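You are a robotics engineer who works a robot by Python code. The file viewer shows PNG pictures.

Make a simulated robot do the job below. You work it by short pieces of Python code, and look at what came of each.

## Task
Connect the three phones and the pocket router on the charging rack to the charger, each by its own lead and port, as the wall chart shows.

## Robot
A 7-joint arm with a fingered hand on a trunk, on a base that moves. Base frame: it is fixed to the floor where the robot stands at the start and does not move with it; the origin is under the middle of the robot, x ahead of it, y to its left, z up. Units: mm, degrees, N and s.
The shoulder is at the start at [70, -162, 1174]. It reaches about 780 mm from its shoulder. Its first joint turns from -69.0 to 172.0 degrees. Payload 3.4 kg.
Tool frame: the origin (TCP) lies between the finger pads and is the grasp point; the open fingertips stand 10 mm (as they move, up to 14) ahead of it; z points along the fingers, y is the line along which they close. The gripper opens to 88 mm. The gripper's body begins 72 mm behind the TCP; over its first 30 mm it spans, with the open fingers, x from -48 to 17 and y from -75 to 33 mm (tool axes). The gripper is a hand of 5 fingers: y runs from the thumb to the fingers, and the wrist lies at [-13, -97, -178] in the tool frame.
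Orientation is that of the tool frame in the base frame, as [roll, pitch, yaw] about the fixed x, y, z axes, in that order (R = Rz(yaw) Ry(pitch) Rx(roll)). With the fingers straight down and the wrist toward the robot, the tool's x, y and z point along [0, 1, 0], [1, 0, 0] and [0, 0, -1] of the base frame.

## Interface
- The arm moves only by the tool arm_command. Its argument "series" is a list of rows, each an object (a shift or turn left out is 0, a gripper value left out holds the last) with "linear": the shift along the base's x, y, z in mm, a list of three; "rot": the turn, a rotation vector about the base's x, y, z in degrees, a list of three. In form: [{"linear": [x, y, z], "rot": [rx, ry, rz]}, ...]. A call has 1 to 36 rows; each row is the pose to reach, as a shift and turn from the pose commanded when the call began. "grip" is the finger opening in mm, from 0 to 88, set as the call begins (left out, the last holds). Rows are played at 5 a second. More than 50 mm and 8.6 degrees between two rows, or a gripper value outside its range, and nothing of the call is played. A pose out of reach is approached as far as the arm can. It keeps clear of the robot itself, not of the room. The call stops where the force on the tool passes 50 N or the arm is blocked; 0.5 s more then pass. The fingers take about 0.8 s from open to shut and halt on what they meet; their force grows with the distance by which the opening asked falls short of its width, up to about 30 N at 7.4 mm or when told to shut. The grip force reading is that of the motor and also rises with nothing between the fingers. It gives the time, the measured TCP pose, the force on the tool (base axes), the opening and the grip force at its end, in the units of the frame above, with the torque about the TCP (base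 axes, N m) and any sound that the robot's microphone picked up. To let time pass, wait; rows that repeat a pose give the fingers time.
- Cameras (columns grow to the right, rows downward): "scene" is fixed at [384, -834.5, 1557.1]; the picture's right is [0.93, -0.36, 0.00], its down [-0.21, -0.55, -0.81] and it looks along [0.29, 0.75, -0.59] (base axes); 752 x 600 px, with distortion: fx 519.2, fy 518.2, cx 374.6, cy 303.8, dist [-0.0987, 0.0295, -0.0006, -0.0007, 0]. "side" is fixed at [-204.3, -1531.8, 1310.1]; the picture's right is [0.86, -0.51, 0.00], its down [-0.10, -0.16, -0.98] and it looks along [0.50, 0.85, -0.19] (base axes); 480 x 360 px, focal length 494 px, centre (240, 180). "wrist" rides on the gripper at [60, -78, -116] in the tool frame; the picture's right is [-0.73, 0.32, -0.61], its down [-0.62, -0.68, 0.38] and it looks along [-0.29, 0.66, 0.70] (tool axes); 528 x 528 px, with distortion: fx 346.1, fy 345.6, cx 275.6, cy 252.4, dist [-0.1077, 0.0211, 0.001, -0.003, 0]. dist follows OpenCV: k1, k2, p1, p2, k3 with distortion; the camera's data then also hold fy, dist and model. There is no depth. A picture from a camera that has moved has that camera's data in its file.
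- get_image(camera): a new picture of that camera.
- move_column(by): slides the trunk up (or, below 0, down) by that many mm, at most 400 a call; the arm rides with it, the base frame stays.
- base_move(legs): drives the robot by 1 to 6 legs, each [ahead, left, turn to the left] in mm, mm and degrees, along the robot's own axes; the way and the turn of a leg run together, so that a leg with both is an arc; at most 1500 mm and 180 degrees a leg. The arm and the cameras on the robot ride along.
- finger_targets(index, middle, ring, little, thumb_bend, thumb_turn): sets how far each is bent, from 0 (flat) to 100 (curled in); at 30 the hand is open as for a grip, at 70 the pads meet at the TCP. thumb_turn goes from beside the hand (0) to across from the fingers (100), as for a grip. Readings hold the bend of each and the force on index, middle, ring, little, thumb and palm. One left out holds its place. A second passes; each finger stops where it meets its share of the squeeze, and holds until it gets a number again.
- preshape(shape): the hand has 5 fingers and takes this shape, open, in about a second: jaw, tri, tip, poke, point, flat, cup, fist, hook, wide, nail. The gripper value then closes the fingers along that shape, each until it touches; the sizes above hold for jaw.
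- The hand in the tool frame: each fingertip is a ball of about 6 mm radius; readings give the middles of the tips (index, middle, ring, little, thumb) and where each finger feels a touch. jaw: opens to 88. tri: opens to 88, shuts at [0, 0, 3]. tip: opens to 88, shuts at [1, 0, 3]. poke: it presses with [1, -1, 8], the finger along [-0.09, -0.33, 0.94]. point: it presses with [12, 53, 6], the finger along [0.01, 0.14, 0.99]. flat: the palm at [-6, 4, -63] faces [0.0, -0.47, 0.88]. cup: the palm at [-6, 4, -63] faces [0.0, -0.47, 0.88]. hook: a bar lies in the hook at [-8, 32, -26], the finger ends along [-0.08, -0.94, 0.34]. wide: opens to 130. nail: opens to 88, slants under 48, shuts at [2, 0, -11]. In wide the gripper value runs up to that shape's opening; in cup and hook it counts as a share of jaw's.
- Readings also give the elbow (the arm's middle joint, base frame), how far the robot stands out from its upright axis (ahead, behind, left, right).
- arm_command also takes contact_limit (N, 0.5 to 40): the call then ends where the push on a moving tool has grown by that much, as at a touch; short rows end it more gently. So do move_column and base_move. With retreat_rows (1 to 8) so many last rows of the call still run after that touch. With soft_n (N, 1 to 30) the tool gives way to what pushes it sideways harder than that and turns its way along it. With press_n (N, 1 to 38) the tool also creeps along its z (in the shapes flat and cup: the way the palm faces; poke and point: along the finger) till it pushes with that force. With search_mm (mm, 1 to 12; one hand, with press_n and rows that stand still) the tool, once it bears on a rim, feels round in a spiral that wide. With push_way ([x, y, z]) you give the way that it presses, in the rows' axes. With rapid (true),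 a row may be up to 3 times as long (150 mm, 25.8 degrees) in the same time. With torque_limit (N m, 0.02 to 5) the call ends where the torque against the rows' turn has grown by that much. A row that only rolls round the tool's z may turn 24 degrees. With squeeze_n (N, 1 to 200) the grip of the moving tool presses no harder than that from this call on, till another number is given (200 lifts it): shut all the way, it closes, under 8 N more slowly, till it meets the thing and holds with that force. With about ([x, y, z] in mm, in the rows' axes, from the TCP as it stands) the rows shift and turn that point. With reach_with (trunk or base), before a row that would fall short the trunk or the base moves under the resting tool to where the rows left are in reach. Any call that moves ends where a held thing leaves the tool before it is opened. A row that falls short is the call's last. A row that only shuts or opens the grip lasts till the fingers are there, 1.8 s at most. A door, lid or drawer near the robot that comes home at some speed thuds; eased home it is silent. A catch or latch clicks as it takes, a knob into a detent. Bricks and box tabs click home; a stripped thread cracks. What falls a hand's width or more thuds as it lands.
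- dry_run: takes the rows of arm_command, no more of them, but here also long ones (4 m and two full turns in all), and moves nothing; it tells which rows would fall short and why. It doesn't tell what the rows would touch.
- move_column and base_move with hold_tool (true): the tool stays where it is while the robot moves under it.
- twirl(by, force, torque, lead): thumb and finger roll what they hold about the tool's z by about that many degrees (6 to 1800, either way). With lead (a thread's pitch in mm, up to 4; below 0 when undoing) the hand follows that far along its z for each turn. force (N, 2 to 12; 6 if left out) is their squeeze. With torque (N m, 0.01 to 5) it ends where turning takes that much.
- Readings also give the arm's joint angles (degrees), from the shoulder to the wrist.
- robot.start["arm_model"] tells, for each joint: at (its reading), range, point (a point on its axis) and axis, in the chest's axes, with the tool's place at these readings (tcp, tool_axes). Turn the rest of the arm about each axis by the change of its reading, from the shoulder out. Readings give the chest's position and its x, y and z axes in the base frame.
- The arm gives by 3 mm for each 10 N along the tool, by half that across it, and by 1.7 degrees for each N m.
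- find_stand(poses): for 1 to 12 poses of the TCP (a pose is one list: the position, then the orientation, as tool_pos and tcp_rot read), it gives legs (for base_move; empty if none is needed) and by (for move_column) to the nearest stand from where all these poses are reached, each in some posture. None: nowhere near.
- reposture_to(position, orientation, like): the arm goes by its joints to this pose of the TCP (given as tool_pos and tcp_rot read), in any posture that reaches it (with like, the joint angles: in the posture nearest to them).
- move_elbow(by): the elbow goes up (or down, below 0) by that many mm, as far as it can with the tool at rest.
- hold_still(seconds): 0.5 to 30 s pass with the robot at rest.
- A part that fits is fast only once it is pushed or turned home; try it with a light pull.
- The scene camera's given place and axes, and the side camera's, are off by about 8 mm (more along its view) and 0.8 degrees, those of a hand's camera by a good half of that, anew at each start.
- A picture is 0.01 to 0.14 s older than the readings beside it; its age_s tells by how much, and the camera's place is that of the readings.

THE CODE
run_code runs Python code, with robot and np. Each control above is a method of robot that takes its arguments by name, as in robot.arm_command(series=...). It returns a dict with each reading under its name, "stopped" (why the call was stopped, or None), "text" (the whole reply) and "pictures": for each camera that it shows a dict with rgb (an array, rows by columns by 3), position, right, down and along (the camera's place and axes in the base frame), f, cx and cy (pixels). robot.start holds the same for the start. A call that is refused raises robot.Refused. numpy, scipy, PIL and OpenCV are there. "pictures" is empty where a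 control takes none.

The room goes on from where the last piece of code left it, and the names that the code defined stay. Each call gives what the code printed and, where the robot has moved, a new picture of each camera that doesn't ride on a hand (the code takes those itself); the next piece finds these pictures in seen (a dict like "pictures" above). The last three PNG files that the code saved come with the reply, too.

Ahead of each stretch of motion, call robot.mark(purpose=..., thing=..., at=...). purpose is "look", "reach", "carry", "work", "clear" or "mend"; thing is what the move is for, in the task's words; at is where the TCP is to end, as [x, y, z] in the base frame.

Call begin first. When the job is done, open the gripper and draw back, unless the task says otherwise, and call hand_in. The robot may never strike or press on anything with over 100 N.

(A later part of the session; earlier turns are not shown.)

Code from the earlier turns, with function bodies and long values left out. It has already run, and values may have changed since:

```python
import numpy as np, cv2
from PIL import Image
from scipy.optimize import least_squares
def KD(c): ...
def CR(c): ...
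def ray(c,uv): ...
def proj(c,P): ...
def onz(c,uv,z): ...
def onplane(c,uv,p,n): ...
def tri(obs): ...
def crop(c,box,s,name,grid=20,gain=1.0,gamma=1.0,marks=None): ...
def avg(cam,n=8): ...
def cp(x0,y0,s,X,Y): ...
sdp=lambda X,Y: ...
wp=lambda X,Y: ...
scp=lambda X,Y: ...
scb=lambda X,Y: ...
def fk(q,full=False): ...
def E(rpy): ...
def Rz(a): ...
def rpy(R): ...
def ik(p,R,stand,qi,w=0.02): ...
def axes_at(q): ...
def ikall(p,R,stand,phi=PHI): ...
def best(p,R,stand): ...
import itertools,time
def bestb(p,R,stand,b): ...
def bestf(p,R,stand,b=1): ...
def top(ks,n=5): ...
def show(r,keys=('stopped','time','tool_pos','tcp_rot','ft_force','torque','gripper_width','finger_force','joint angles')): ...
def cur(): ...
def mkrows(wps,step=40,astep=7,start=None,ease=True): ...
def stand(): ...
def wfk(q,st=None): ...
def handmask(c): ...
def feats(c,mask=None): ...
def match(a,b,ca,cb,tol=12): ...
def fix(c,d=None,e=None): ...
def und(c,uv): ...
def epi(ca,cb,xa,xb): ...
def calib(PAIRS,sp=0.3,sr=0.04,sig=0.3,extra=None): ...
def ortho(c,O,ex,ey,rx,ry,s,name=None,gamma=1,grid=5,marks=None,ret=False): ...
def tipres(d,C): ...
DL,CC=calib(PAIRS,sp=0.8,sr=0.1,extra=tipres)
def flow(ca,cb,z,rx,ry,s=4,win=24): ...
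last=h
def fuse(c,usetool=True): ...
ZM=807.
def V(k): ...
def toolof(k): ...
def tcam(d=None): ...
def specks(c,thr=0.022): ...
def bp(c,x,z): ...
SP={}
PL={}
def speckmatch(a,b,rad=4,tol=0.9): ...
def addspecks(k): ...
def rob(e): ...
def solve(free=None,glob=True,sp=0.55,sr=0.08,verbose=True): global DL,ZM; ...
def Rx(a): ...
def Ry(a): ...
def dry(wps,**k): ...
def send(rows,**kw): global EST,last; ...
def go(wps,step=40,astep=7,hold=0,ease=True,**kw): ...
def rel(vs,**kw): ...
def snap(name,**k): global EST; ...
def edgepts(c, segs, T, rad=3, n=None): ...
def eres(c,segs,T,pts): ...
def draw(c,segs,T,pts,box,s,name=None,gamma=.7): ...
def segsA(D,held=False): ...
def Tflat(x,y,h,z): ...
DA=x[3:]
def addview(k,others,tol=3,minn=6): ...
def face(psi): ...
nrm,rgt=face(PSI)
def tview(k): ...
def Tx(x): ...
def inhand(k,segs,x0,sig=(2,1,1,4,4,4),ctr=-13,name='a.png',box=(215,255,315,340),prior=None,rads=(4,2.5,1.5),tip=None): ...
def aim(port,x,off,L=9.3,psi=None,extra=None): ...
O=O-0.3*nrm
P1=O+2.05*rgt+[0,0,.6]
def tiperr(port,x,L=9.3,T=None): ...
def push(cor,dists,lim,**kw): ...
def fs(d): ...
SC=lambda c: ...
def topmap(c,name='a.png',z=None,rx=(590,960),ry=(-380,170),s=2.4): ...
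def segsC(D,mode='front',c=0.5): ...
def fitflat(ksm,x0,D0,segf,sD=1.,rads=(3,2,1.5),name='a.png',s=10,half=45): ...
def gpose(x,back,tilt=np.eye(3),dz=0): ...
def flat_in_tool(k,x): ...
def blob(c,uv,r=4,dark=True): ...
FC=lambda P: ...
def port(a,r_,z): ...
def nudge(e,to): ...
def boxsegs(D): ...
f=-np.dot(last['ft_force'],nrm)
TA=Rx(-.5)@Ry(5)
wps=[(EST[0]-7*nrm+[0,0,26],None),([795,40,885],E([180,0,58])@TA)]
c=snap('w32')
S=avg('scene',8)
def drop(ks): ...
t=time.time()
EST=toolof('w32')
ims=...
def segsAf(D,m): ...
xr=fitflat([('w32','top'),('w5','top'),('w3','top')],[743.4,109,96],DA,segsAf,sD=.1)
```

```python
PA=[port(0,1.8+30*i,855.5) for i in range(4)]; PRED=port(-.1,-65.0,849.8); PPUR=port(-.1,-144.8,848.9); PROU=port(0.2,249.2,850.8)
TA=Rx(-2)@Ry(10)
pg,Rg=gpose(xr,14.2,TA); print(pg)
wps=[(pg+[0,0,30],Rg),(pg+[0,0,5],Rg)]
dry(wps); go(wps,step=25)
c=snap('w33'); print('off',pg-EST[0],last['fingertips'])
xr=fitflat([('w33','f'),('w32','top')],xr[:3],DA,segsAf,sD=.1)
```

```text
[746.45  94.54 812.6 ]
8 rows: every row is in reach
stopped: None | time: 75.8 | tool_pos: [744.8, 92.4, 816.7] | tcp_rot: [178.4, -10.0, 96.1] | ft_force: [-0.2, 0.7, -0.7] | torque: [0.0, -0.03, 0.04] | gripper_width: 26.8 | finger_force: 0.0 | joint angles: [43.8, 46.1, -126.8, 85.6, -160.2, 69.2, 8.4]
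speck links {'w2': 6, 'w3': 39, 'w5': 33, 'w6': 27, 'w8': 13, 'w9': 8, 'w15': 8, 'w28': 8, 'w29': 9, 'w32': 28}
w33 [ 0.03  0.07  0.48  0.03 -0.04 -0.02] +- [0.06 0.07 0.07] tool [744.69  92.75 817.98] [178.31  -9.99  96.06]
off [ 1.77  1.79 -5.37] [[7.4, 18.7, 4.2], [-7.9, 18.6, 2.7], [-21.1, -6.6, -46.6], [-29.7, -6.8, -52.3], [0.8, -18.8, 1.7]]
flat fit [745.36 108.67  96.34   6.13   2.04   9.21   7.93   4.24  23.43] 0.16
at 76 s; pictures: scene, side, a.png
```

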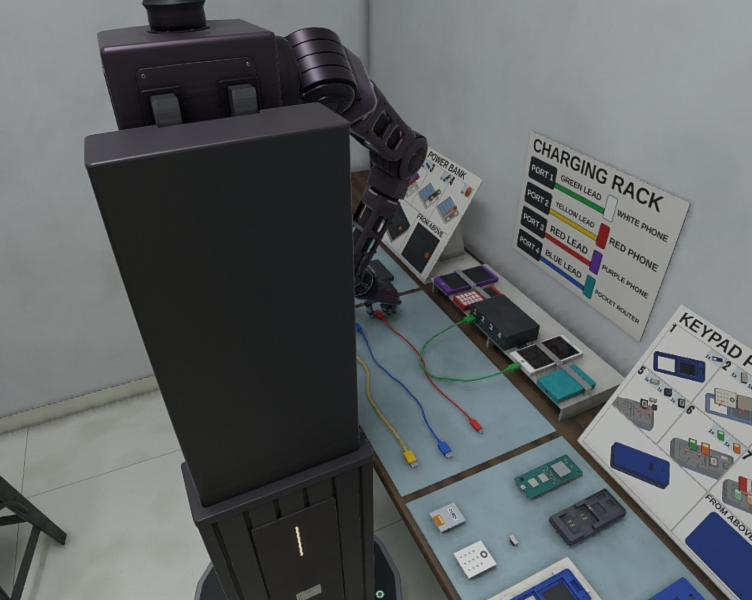

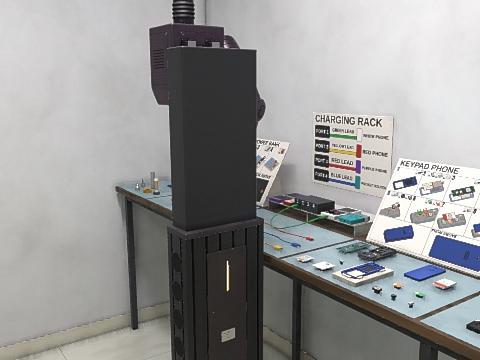

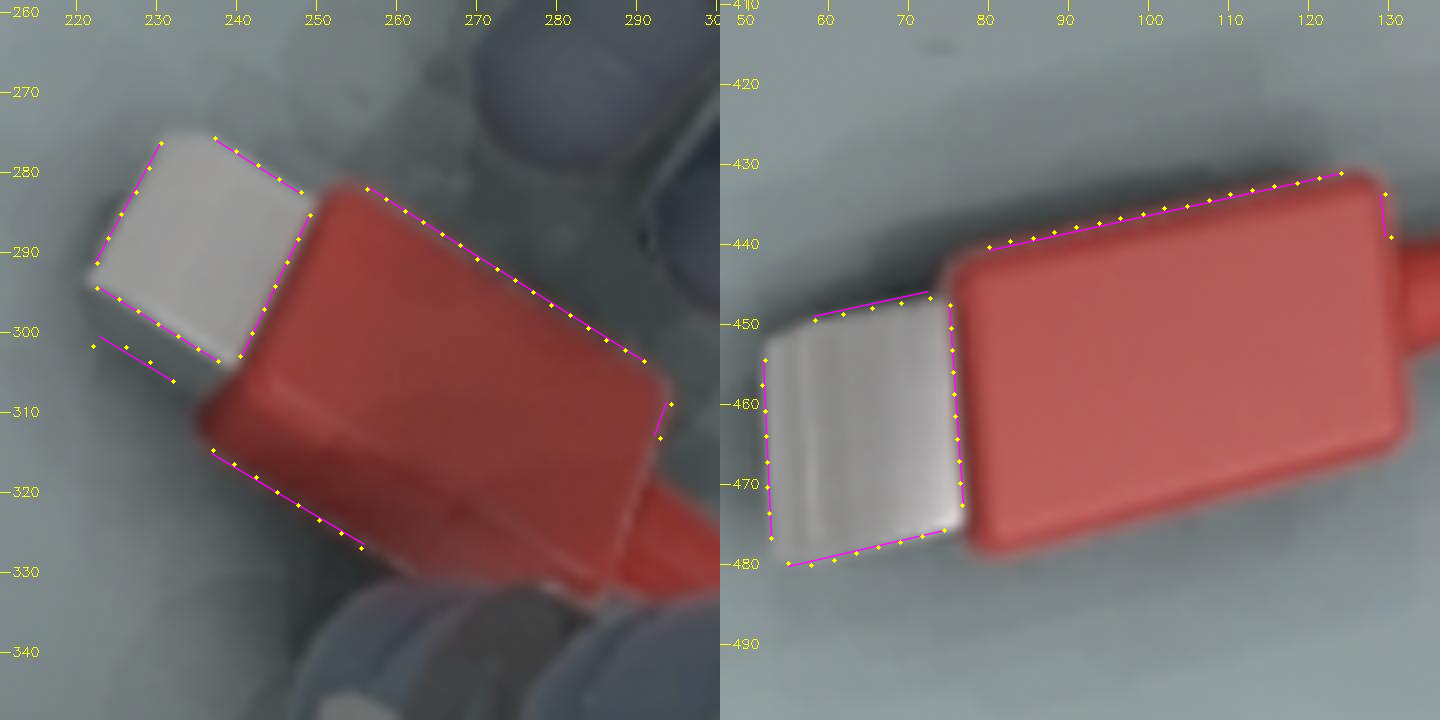

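```python
DA=np.array([6.1,2.05,9.25,7.8,4.3,23.4]); xr[3:]=DA
pg,Rg=gpose(xr,14.2,TA); d=pg-EST[0]; print(d)
rel([d*[1,1,.6],d])
send([{'linear':[0,0,0]}]*5,grip=0,squeeze_n=25,press_n=9)
print(last['finger forces'],last['fingertips'])
c=snap('w34')
pri=flat_in_tool('w34',xr); print(pri); pri[1]=0
xa=inhand('w34',segsA(DA,True),pri,sig=(2,.6,.5,3,2,5),prior=pri)
```

```text
[ 2.24  1.8  -5.37]
stopped: None | time: 76.4 | tool_pos: [749.7, 94.7, 813.0] | tcp_rot: [178.3, -10.1, 96.0] | ft_force: [0.0, 1.0, 3.4] | torque: [0.0, -0.06, 0.02] | gripper_width: 27.2 | finger_force: 0.0 | joint angles: [43.3, 45.5, -126.6, 83.5, -160.0, 67.9, 8.2]
    touch : [None, [-10.7, 17.0, 9.1], None, None, [-5.1, -21.3, 8.7]]
stopped: None | time: 78.2 | tool_pos: [749.7, 95.1, 812.6] | tcp_rot: [178.3, -10.2, 95.9] | ft_force: [0.8, 1.1, 9.9] | torque: [-0.01, 0.09, -0.06] | gripper_width: 6.8 | finger_force: 24.7 | joint angles: [43.2, 45.5, -126.4, 83.1, -159.9, 67.5, 8.1]
    mean force : [0.88, 0.25, 8.1]
    touch : [[8.5, 6.1, 4.0], [-5.2, 9.1, 2.7], None, None, [-1.4, -9.7, 4.2]]
[13.3, 15.4, 0.0, 0.0, 32.7, 0.1] [[9.7, 9.1, 4.1], [-4.7, 12.1, 3.2], [-21.4, -5.9, -52.4], [-30.2, -7.7, -56.5], [-0.2, -10.6, 1.6]]
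speck links {'w2': 6, 'w3': 39, 'w5': 36, 'w6': 28, 'w8': 12, 'w9': 7, 'w15': 8, 'w28': 8, 'w29': 9, 'w32': 27, 'w33': 94}
w34 [-0.92  0.05  0.23  0.03 -0.03 -0.09] +- [0.05 0.05 0.06] tool [748.15  95.56 812.56] [178.24 -10.17  95.83]
[ 12.2   -1.67   7.38   1.88 -10.15  -0.83]
w34 in hand [13.89 -1.84  7.56  5.04 -9.13 -8.69] +- [0.2  0.29 0.44 1.71 1.19 0.68] res 0.12 centre [1.2 0.1 5.5] tip [22.96 -3.23  9.04]
at 78 s; pictures: scene, side, a.png
```

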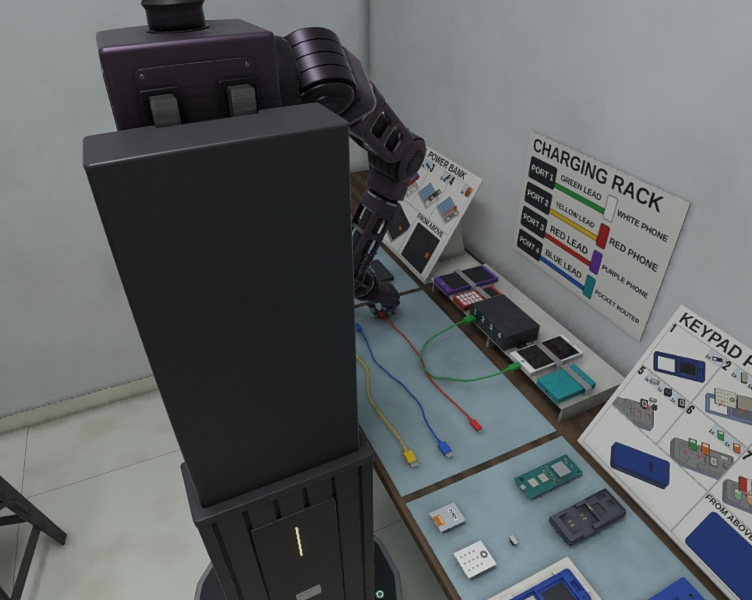

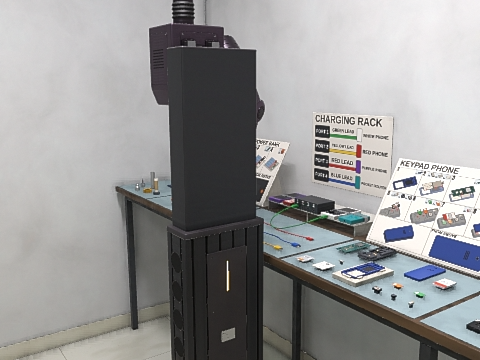

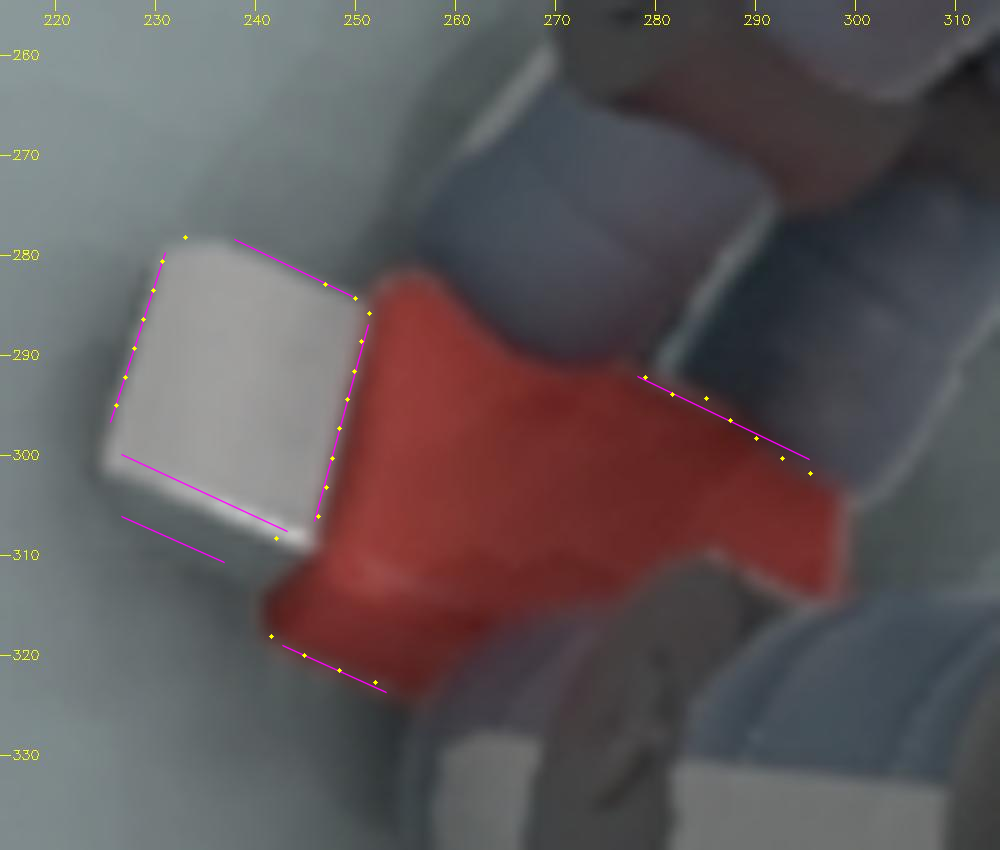

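```python
robot.mark(purpose='carry',thing='red lead, charger plug to port 3',at=[895,-110,861])
p,R=aim(PA[2],xa,55); print(p,rpy(R))
wps=[(EST[0]+[0,-6,20],None),([748,-25,865],E([180,0,48])@TA),([775,-108,868],E([180,0,8])@TA),(p,R)]
d=dry(wps,step=30,astep=7)
```

```text
[ 838.48 -113.07  860.7 ] [176.34  -9.76  -4.28]
17 rows: every row is in reach
at 78 s; pictures: scene, side
```

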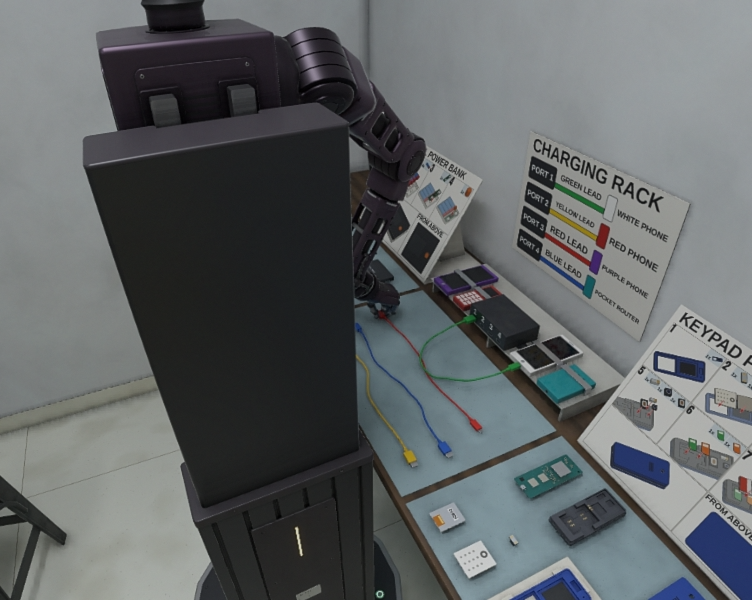

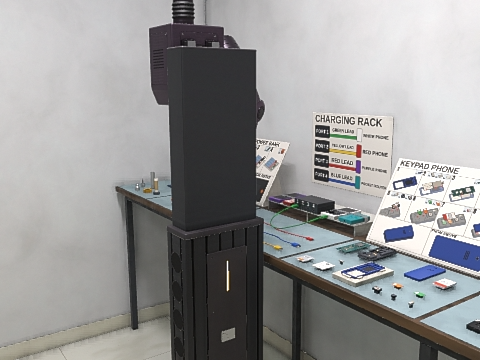

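```python
go(wps,step=30,astep=7)
print(last['finger forces'],last['fingertips'])
c=snap('w35'); crop(c,(0,0,528,528),2,'b.png',50,gamma=.8)
pria=pri.copy(); pria[0]=13.8
xa=inhand('w35',segsA(DA,True),xa,sig=(2,.4,.5,3,2,8),prior=pria,rads=(5,3,2,1.5))
S=avg('scene',8); topmap(SC(S),'c.png')
```

```text
stopped: None | time: 82.1 | tool_pos: [838.5, -112.6, 856.5] | tcp_rot: [176.5, -9.5, -4.2] | ft_force: [-0.8, 0.1, 0.7] | torque: [-0.01, 0.0, 0.01] | gripper_width: 0.3 | finger_force: 18.1 | joint angles: [27.9, 68.9, -107.0, 81.8, -94.4, 53.5, 29.1]
    touch : [None, [-3.9, 14.1, 11.5], None, None, [-3.1, -0.8, 5.4]]
[0.0, 11.9, 0.0, 0.1, 13.6, 0.0] [[5.7, -6.5, -1.5], [-6.7, 15.3, 6.0], [-21.6, -2.6, -55.1], [-31.9, -4.1, -59.6], [-0.9, 0.0, 0.0]]
speck links {'w8': 9, 'w9': 18, 'w15': 29, 'w16': 14, 'w17': 10, 'w19': 21, 'w20': 7, 'w28': 11, 'w29': 9, 'w32': 10, 'w33': 6}
w35 [ 0.08  0.66  0.45 -0.1   0.04 -0.  ] +- [0.1  0.09 0.1 ] tool [ 838.69 -111.5   857.58] [176.37  -9.43  -4.17]
w35 in hand [ 12.48  -1.38   7.75   1.3  -10.64  -5.83] +- [0.32 0.37 0.53 2.47 1.85 1.16] res 0.24 centre [-0.23 -0.08  5.35] tip [21.57 -2.31  9.47]
at 82 s; pictures: scene, side, b.png, a.png, c.png
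```

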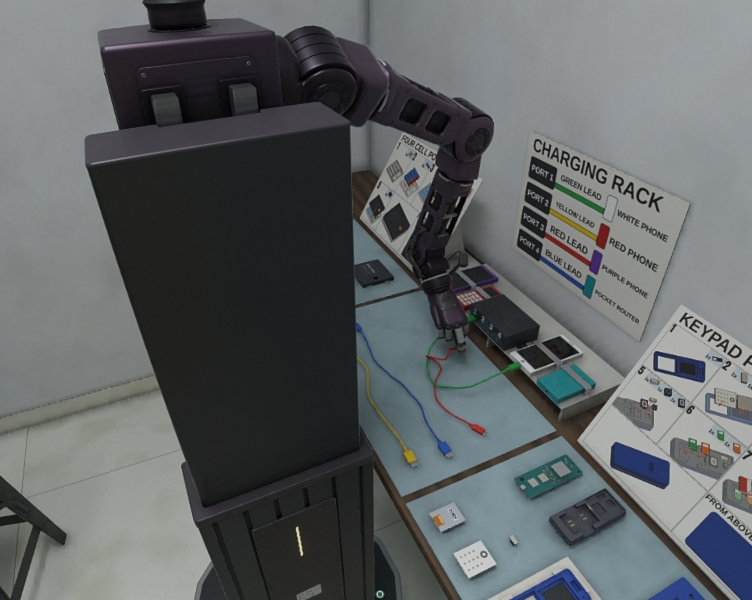

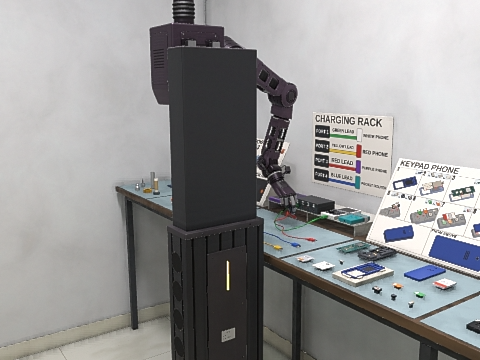

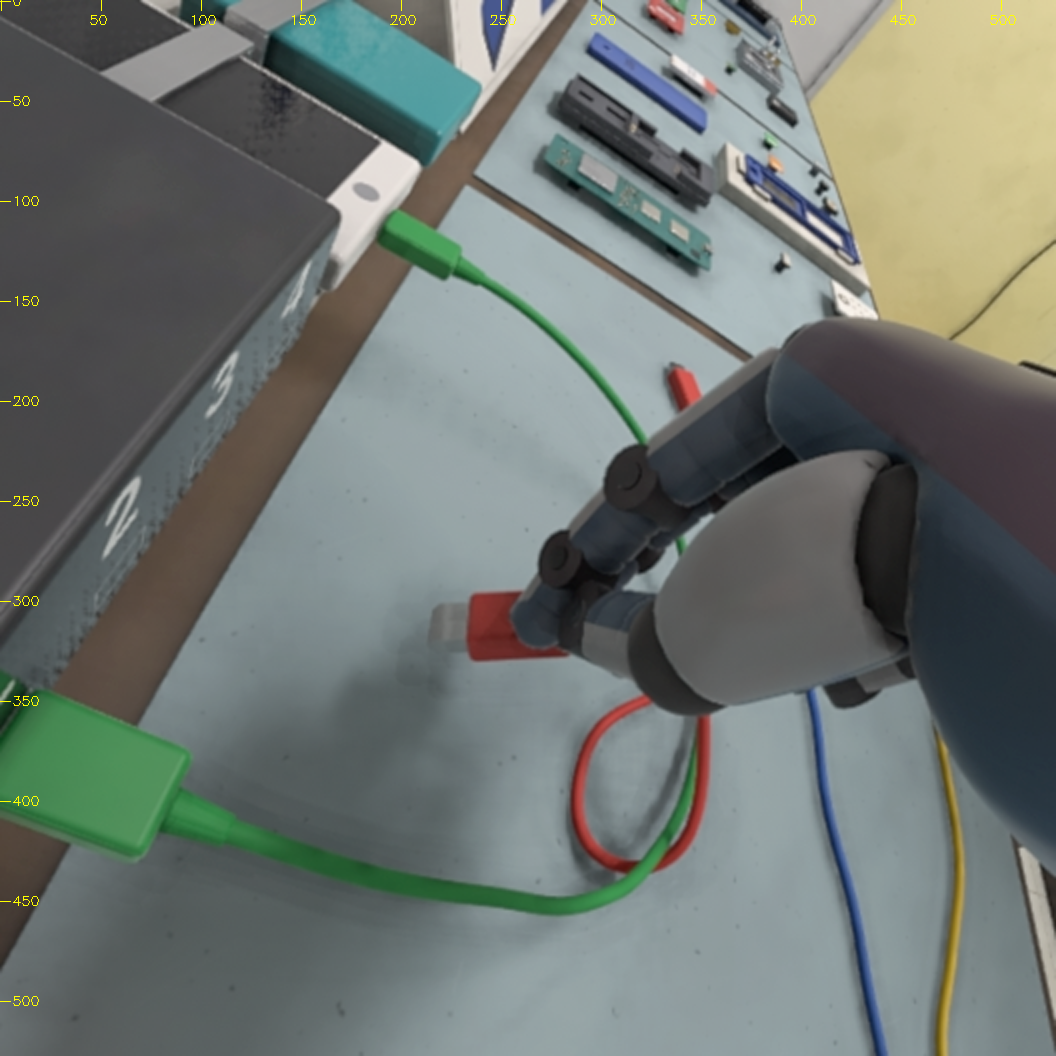

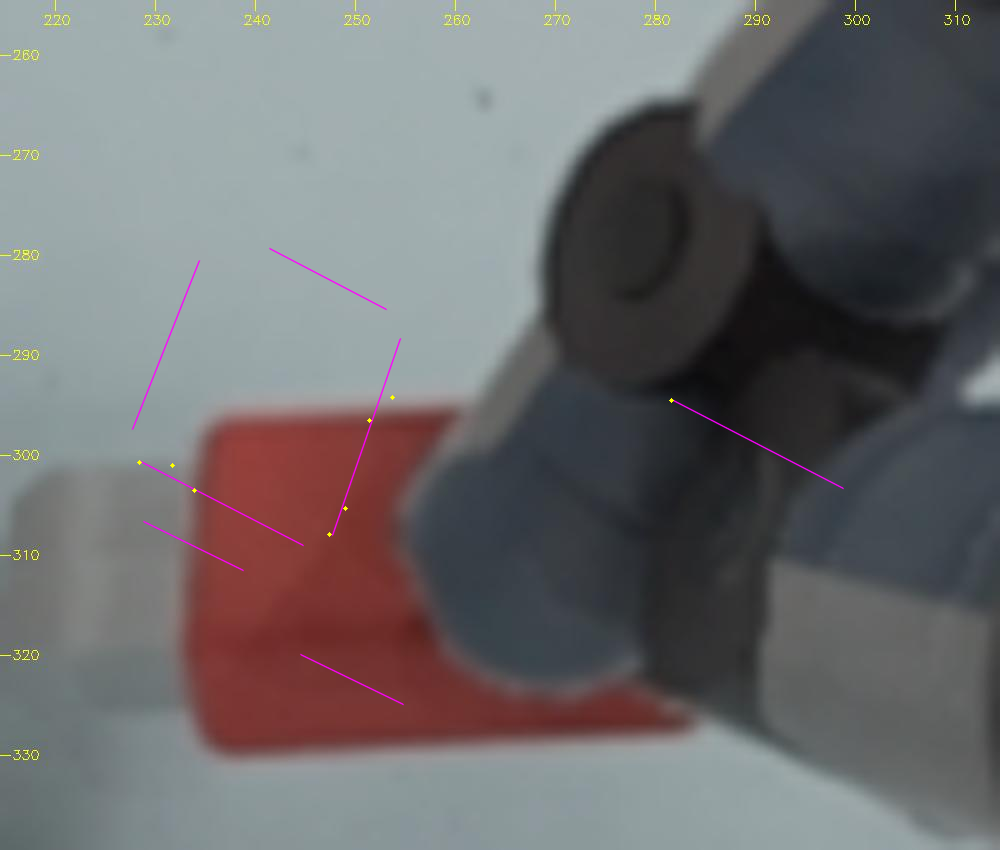

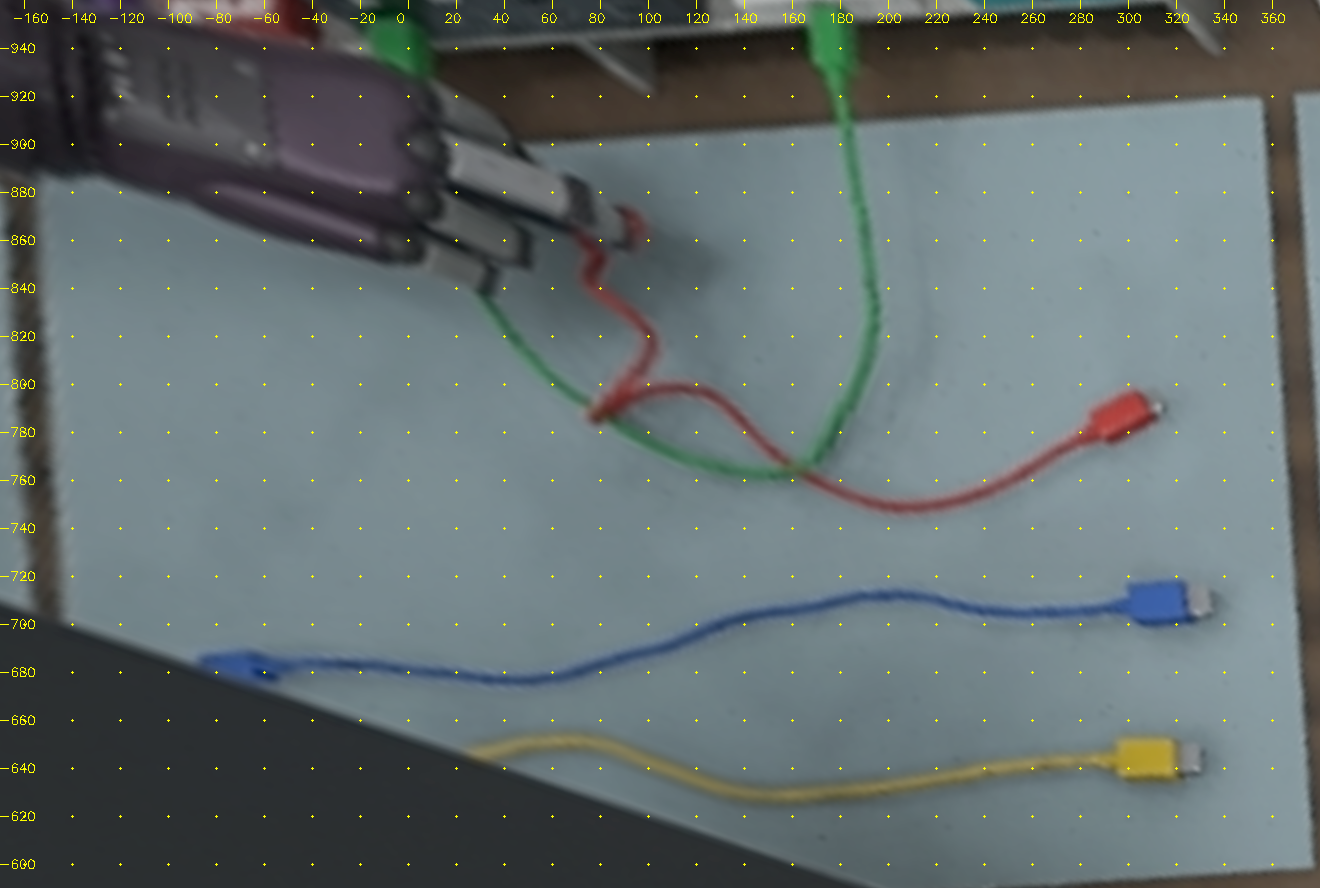

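```python
tc=tview('w35'); w,t_,L,W,T,LB=DA
seg=[((1,w,-t_),(L-2.5,w,-t_)),((1,-w,-t_),(L-.7,-w+.2,-t_+.2)),((L,-w+1.7,-t_+.7),(L,w-1.7,-t_+.7)),((0,-w+1,-t_),(0,w-1,-t_)),((-2,-W+.35,T-.35),(-20,-W+.35,T-.35)),((-2,W-.35,-T+.35),(-10,W-.35,-T+.35)),((2,-w,t_),(L-2.5,-w,t_))]
P=[(0,np.array(u)) for u in [(224,301),(232,301)]]+[(1,np.array(u)) for u in [(222,319.5),(231,319.5)]]+[(2,np.array(u)) for u in [(215.5,307),(215.5,314)]]+[(3,np.array(u)) for u in [(234,303),(233,316)]]+[(4,np.array(u)) for u in [(238,330.3),(282,327.8)]]+[(5,np.array(u)) for u in [(238,295.8),(258,295.2)]]+[(6,np.array(u)) for u in [(224,325.3),(232,325.6)]]
for x0 in ([8,3,18,20,-40,0],[10,0,12,10,-20,-25]):
    def f(x):
        Tt=Tx(x); a=Tt[1].T@(np.array([-3.9,14.1,11.5])-Tt[0]); b=Tt[1].T@(np.array([-3.1,-.8,5.4])-Tt[0])
        return np.r_[eres(tc,seg,Tt,P)/.5,(a[1]-W)/1,(b[1]+W)/1]
    r=least_squares(f,x0); x=r.x; Tt=Tx(x); print(x,r.cost,'world rpy',rpy(EST[1]@Tt[1]),'front',EST[0]+EST[1]@Tt[0],'tip',EST[0]+EST[1]@(Tt[0]+Tt[1]@[L,0,0]),'touch in plug',Tt[1].T@(np.array([-3.9,14.1,11.5])-Tt[0]),Tt[1].T@(np.array([-3.1,-.8,5.4])-Tt[0]))
draw(tc,boxsegs(DA)+seg,Tt,P,(200,270,310,350),10,'a.png')
crop(S,(410,320,490,420),11,'b.png',10,gamma=.8)
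D=avg('side',6); crop(D,(255,195,325,250),14,'c.png',10)
```

```text
[  9.12  -0.28  25.22  28.6  -42.33 -26.22] 8.740628583711779 world rpy [-160.43   35.07   16.09] front [ 851.69 -113.76  834.23] tip [ 858.97 -111.67  828.91] touch in plug [-22.58   7.23  -1.67] [-21.29  -8.71  -3.71]
[  9.12  -0.28  25.22  28.6  -42.33 -26.22] 8.740628582313622 world rpy [-160.43   35.07   16.09] front [ 851.69 -113.76  834.23] tip [ 858.97 -111.67  828.91] touch in plug [-22.58   7.23  -1.67] [-21.29  -8.71  -3.71]
at 82 s; pictures: a.png, b.png, c.png
```

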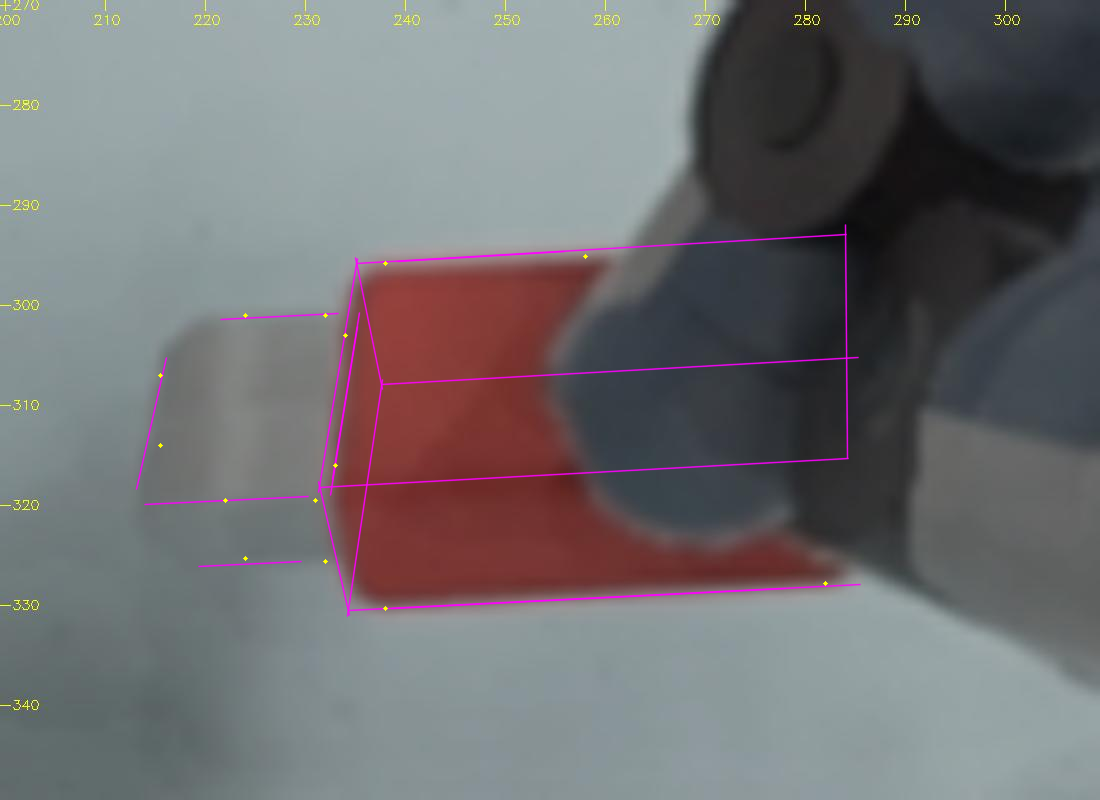

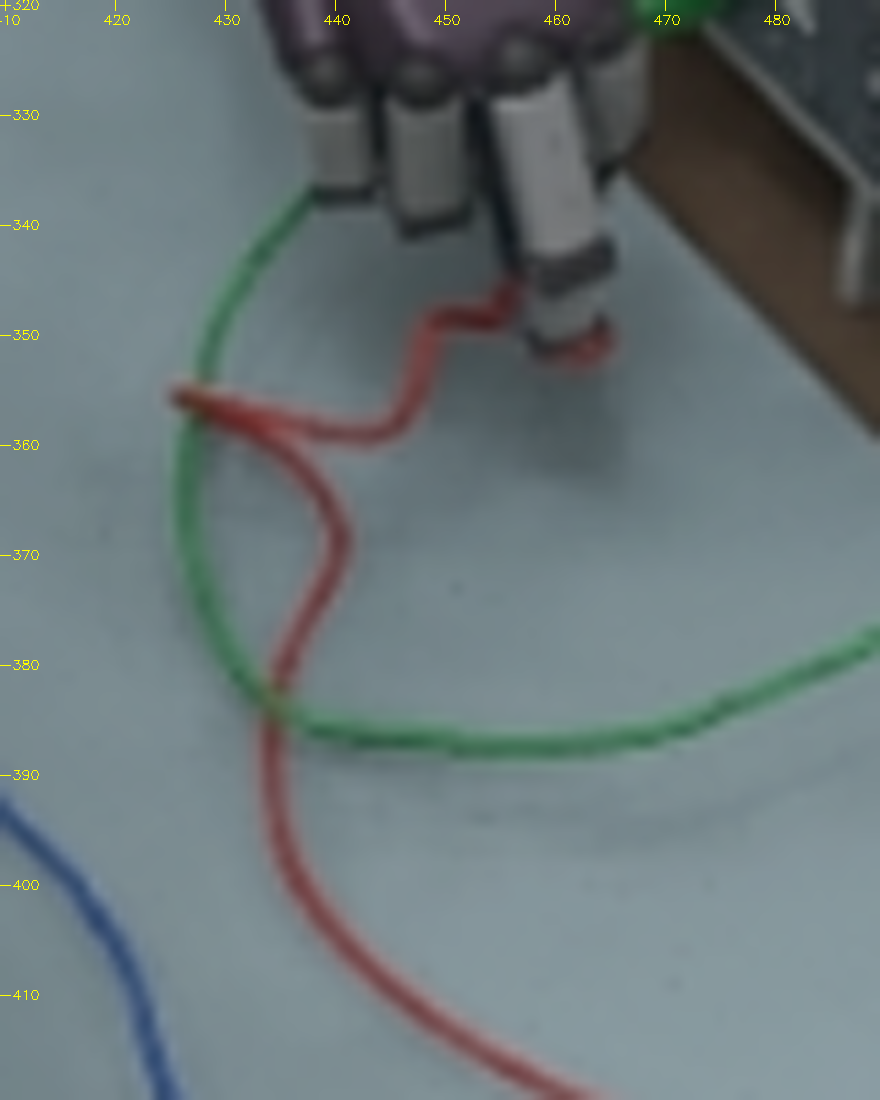

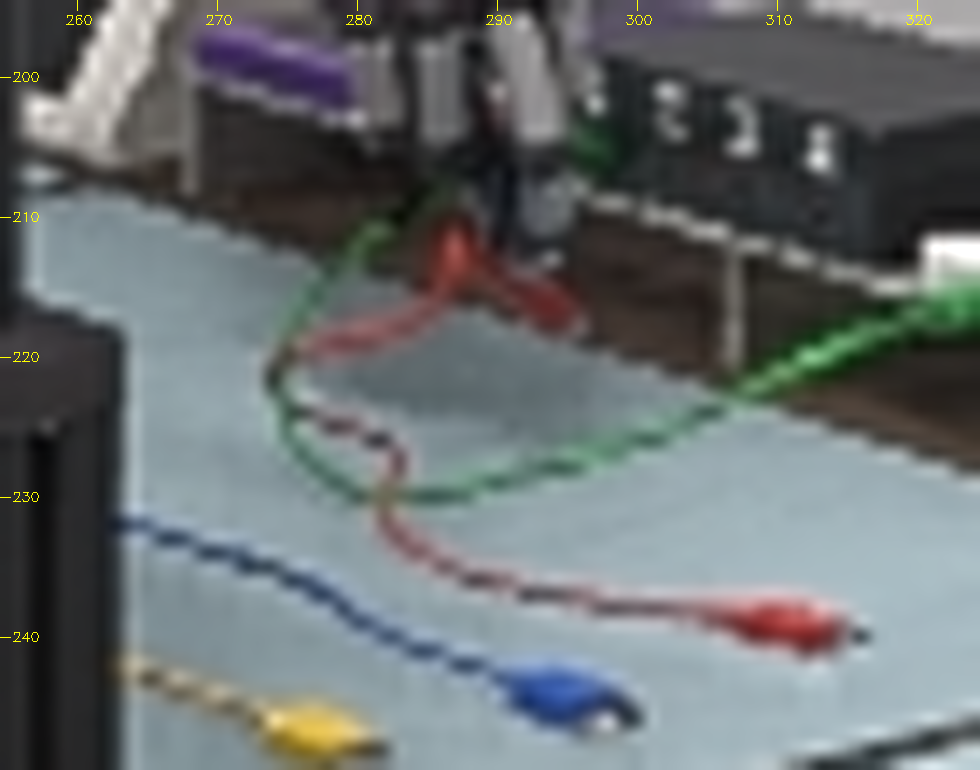

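```python
robot.mark(purpose='mend',thing='red lead, charger plug: set it down to grip anew',at=[838,-120,819])
go([([843,-120,838],None),([838,-122,821],E([180,0,-4])@Rx(-4)@Ry(4))],step=8,ease=False,contact_limit=3)
print(last['finger forces'],last['fingertips'])
c=snap('w36'); crop(c,(170,220,370,420),5,'a.png',10,gamma=.8)
```

```text
stopped: stopped in row 2: the held thing left the tool; the commanded pose is now the measured one | time: 83.2 | tool_pos: [841.7, -114.6, 855.3] | tcp_rot: [176.5, -9.5, -4.1] | ft_force: [0.0, 0.9, -0.6] | torque: [0.05, 0.0, 0.01] | gripper_width: 0.1 | finger_force: 19.2 | joint angles: [27.2, 68.6, -107.0, 80.9, -94.3, 52.9, 28.7]
    stopped in row 2 : the held thing left the tool; the commanded pose is now the measured one
[0.0, 0.1, 0.0, 0.0, 0.0, 0.0] [[5.3, -5.9, 0.1], [-8.3, 8.8, 2.8], [-21.6, -2.6, -55.1], [-31.0, -4.2, -58.1], [0.9, 5.3, -1.4]]
speck links {'w8': 11, 'w9': 24, 'w15': 34, 'w16': 8, 'w17': 7, 'w19': 20, 'w20': 7, 'w28': 9, 'w29': 7, 'w32': 7, 'w35': 46}
w36 [-0.68 -0.43 -0.36 -0.08  0.07 -0.02] +- [0.07 0.07 0.08] tool [ 841.03 -114.24  854.61] [176.35  -9.49  -4.06]
at 83 s; pictures: scene, side, a.png
```

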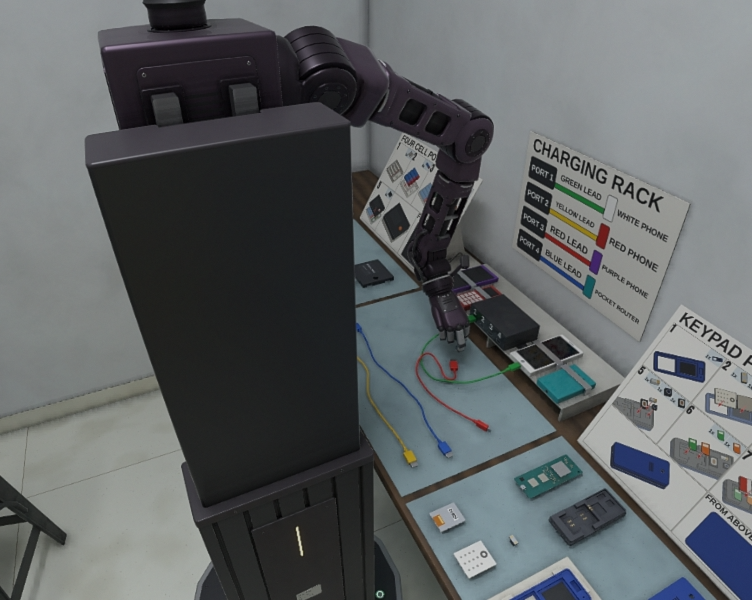

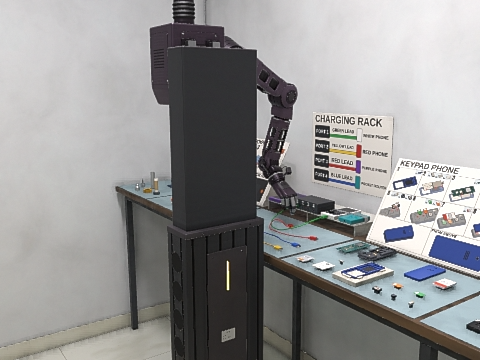

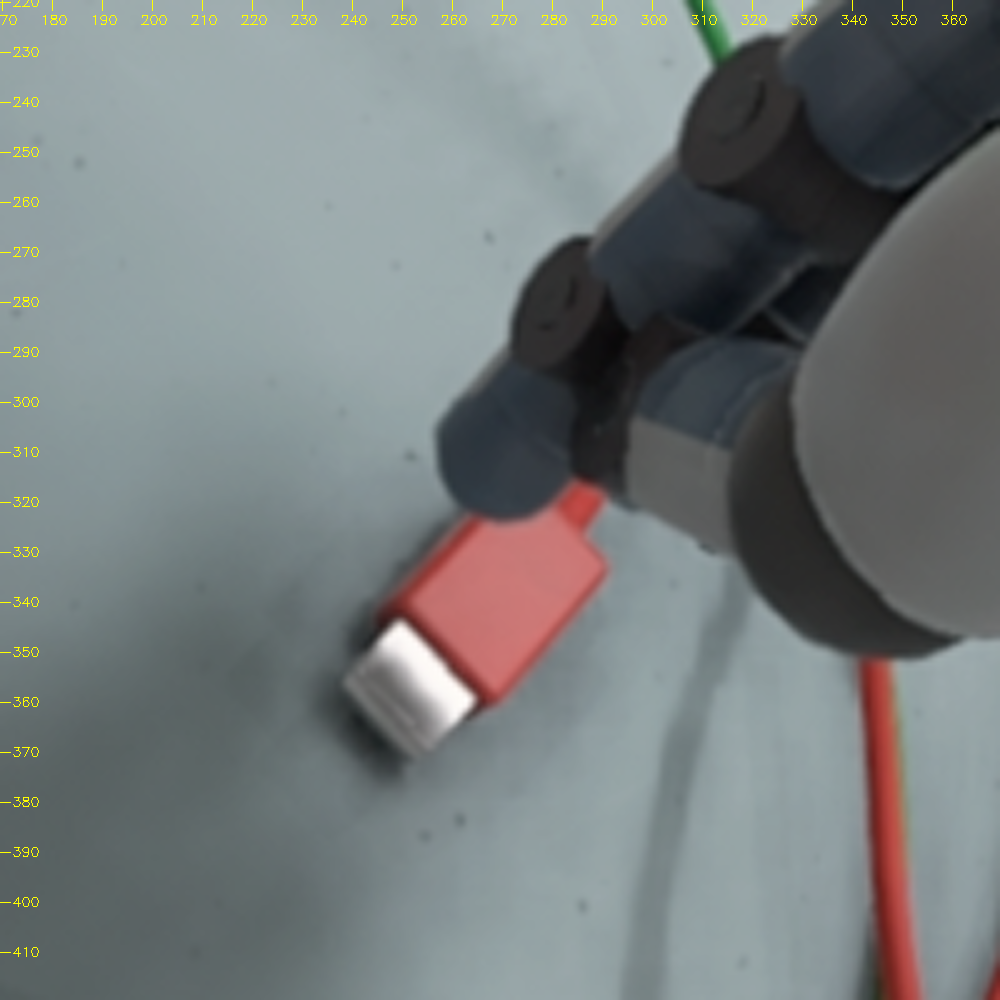

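```python
S=avg('scene',8); topmap(SC(S),'c.png')
crop(c,(0,0,528,528),2,'b.png',50,gamma=.8)
ortho(c,[0,0,ZM+8.6],[1,0,0],[0,1,0],(790,860),(-160,-90),12,'a.png',gamma=.8)
```

```text
at 83 s; pictures: c.png, b.png, a.png
```

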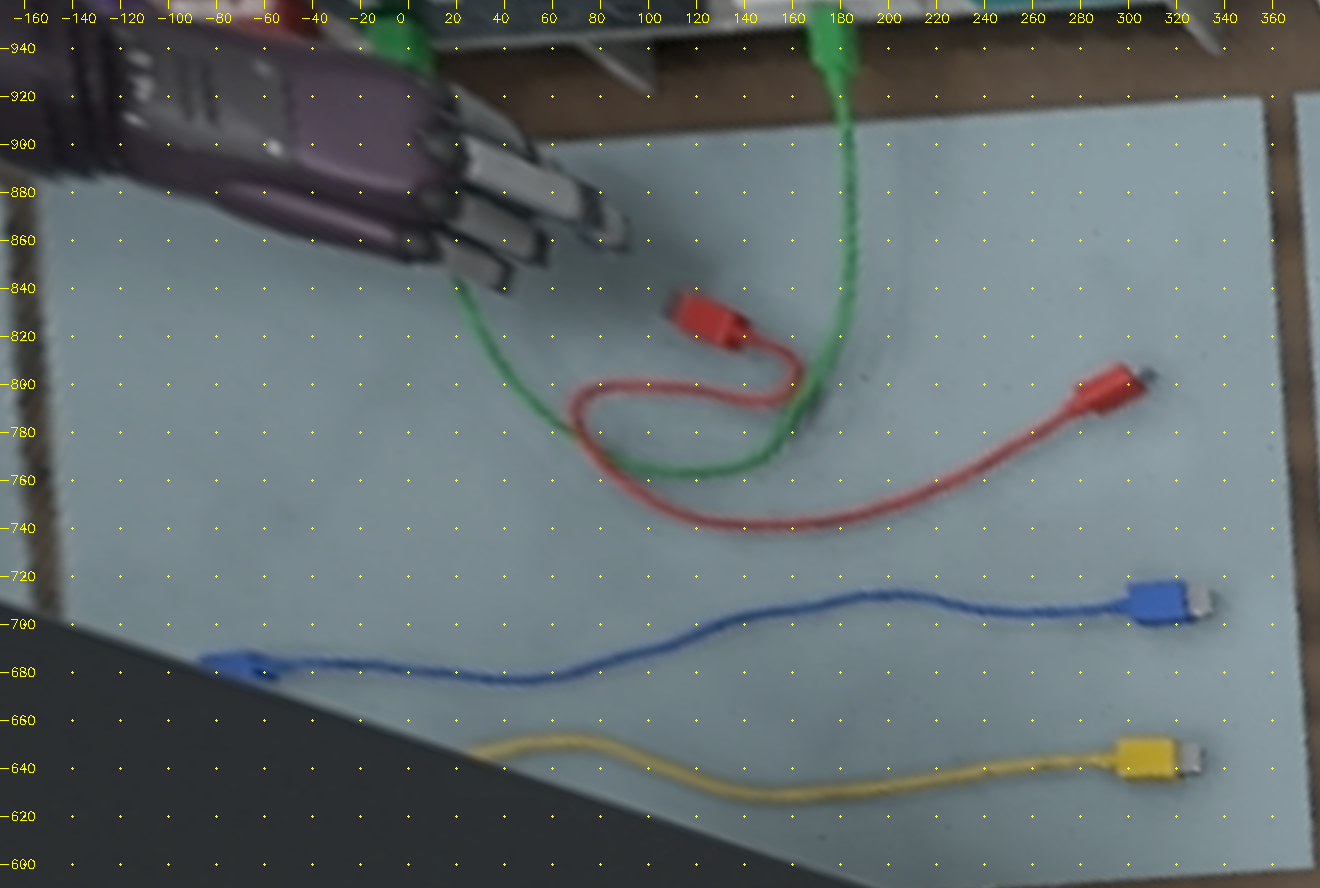

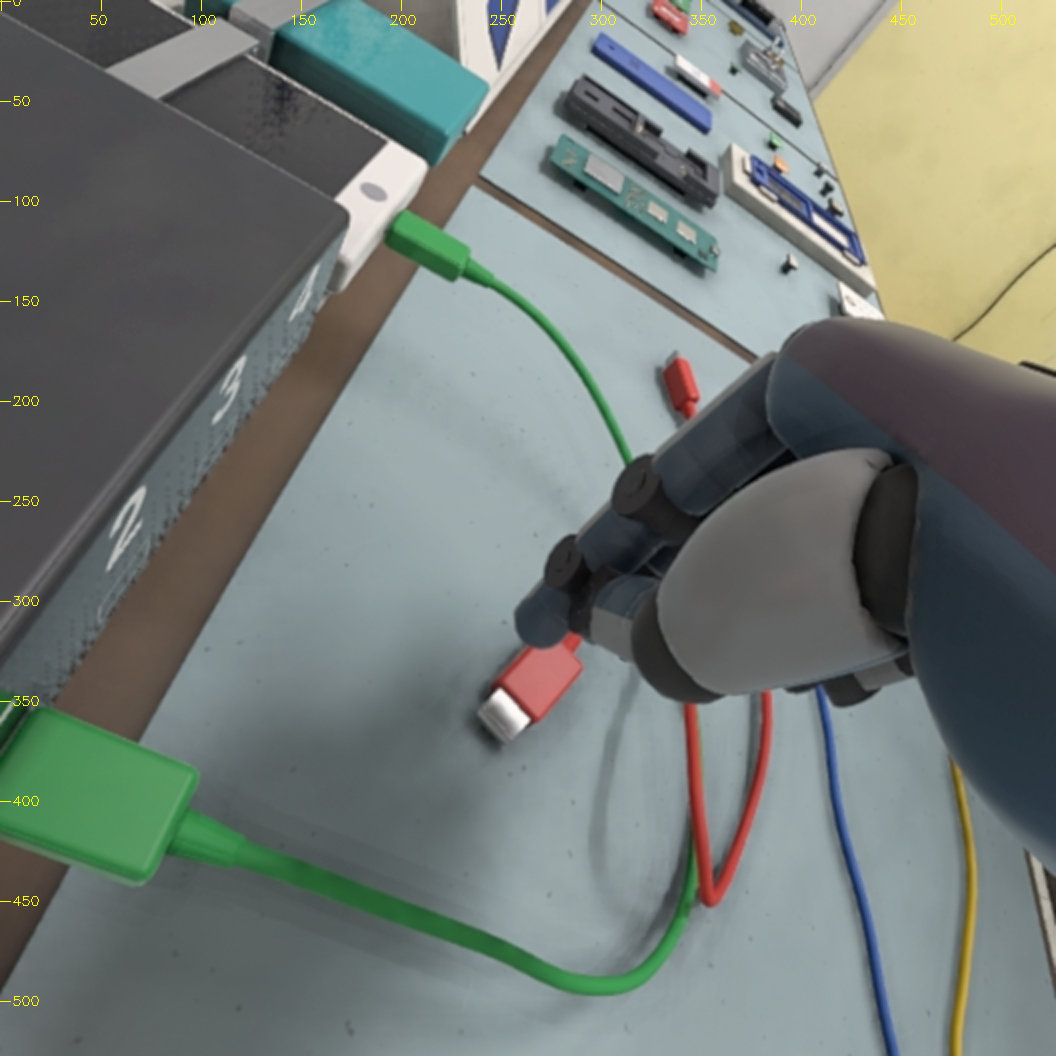

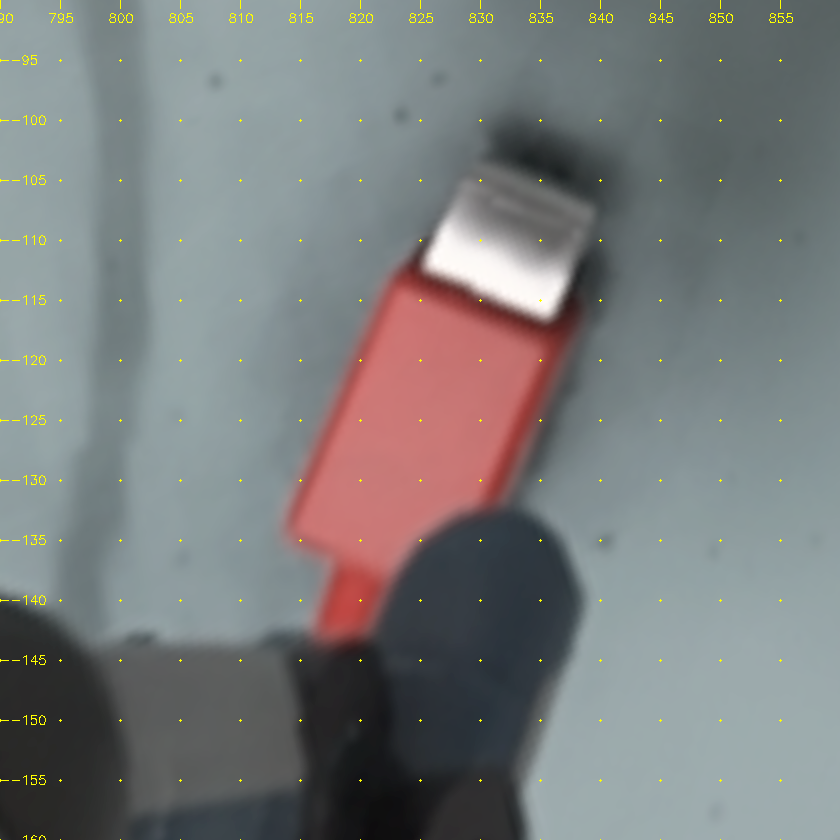

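```python
def segsAf(D,m):
    s=segsA(D,False); return s[:4] if m=='shell' else s[:4]+s[5:7] if m=='top' else s
xr=fitflat([('w36','shell')],[830.3,-115.3,68],DA,segsAf,sD=.05,name='b.png')
TA=Rx(-2)@Ry(1.5)
pg,Rg=gpose(xr,13.0,TA); print(pg)
robot.mark(purpose='mend',thing='red lead, charger plug: grip anew',at=[float(v) for v in pg])
wps=[(pg+[0,0,32],Rg),(pg+[0,0,5],Rg)]
d=dry(wps+[(pg,None)],step=25)
```

```text
flat fit [ 829.79 -115.61   66.86    6.03    2.05    9.29    7.8     4.3    23.4 ] 0.25
[ 824.68 -127.56  812.6 ]
13 rows: every row is in reach
at 83 s; pictures: scene, side, b.png
```

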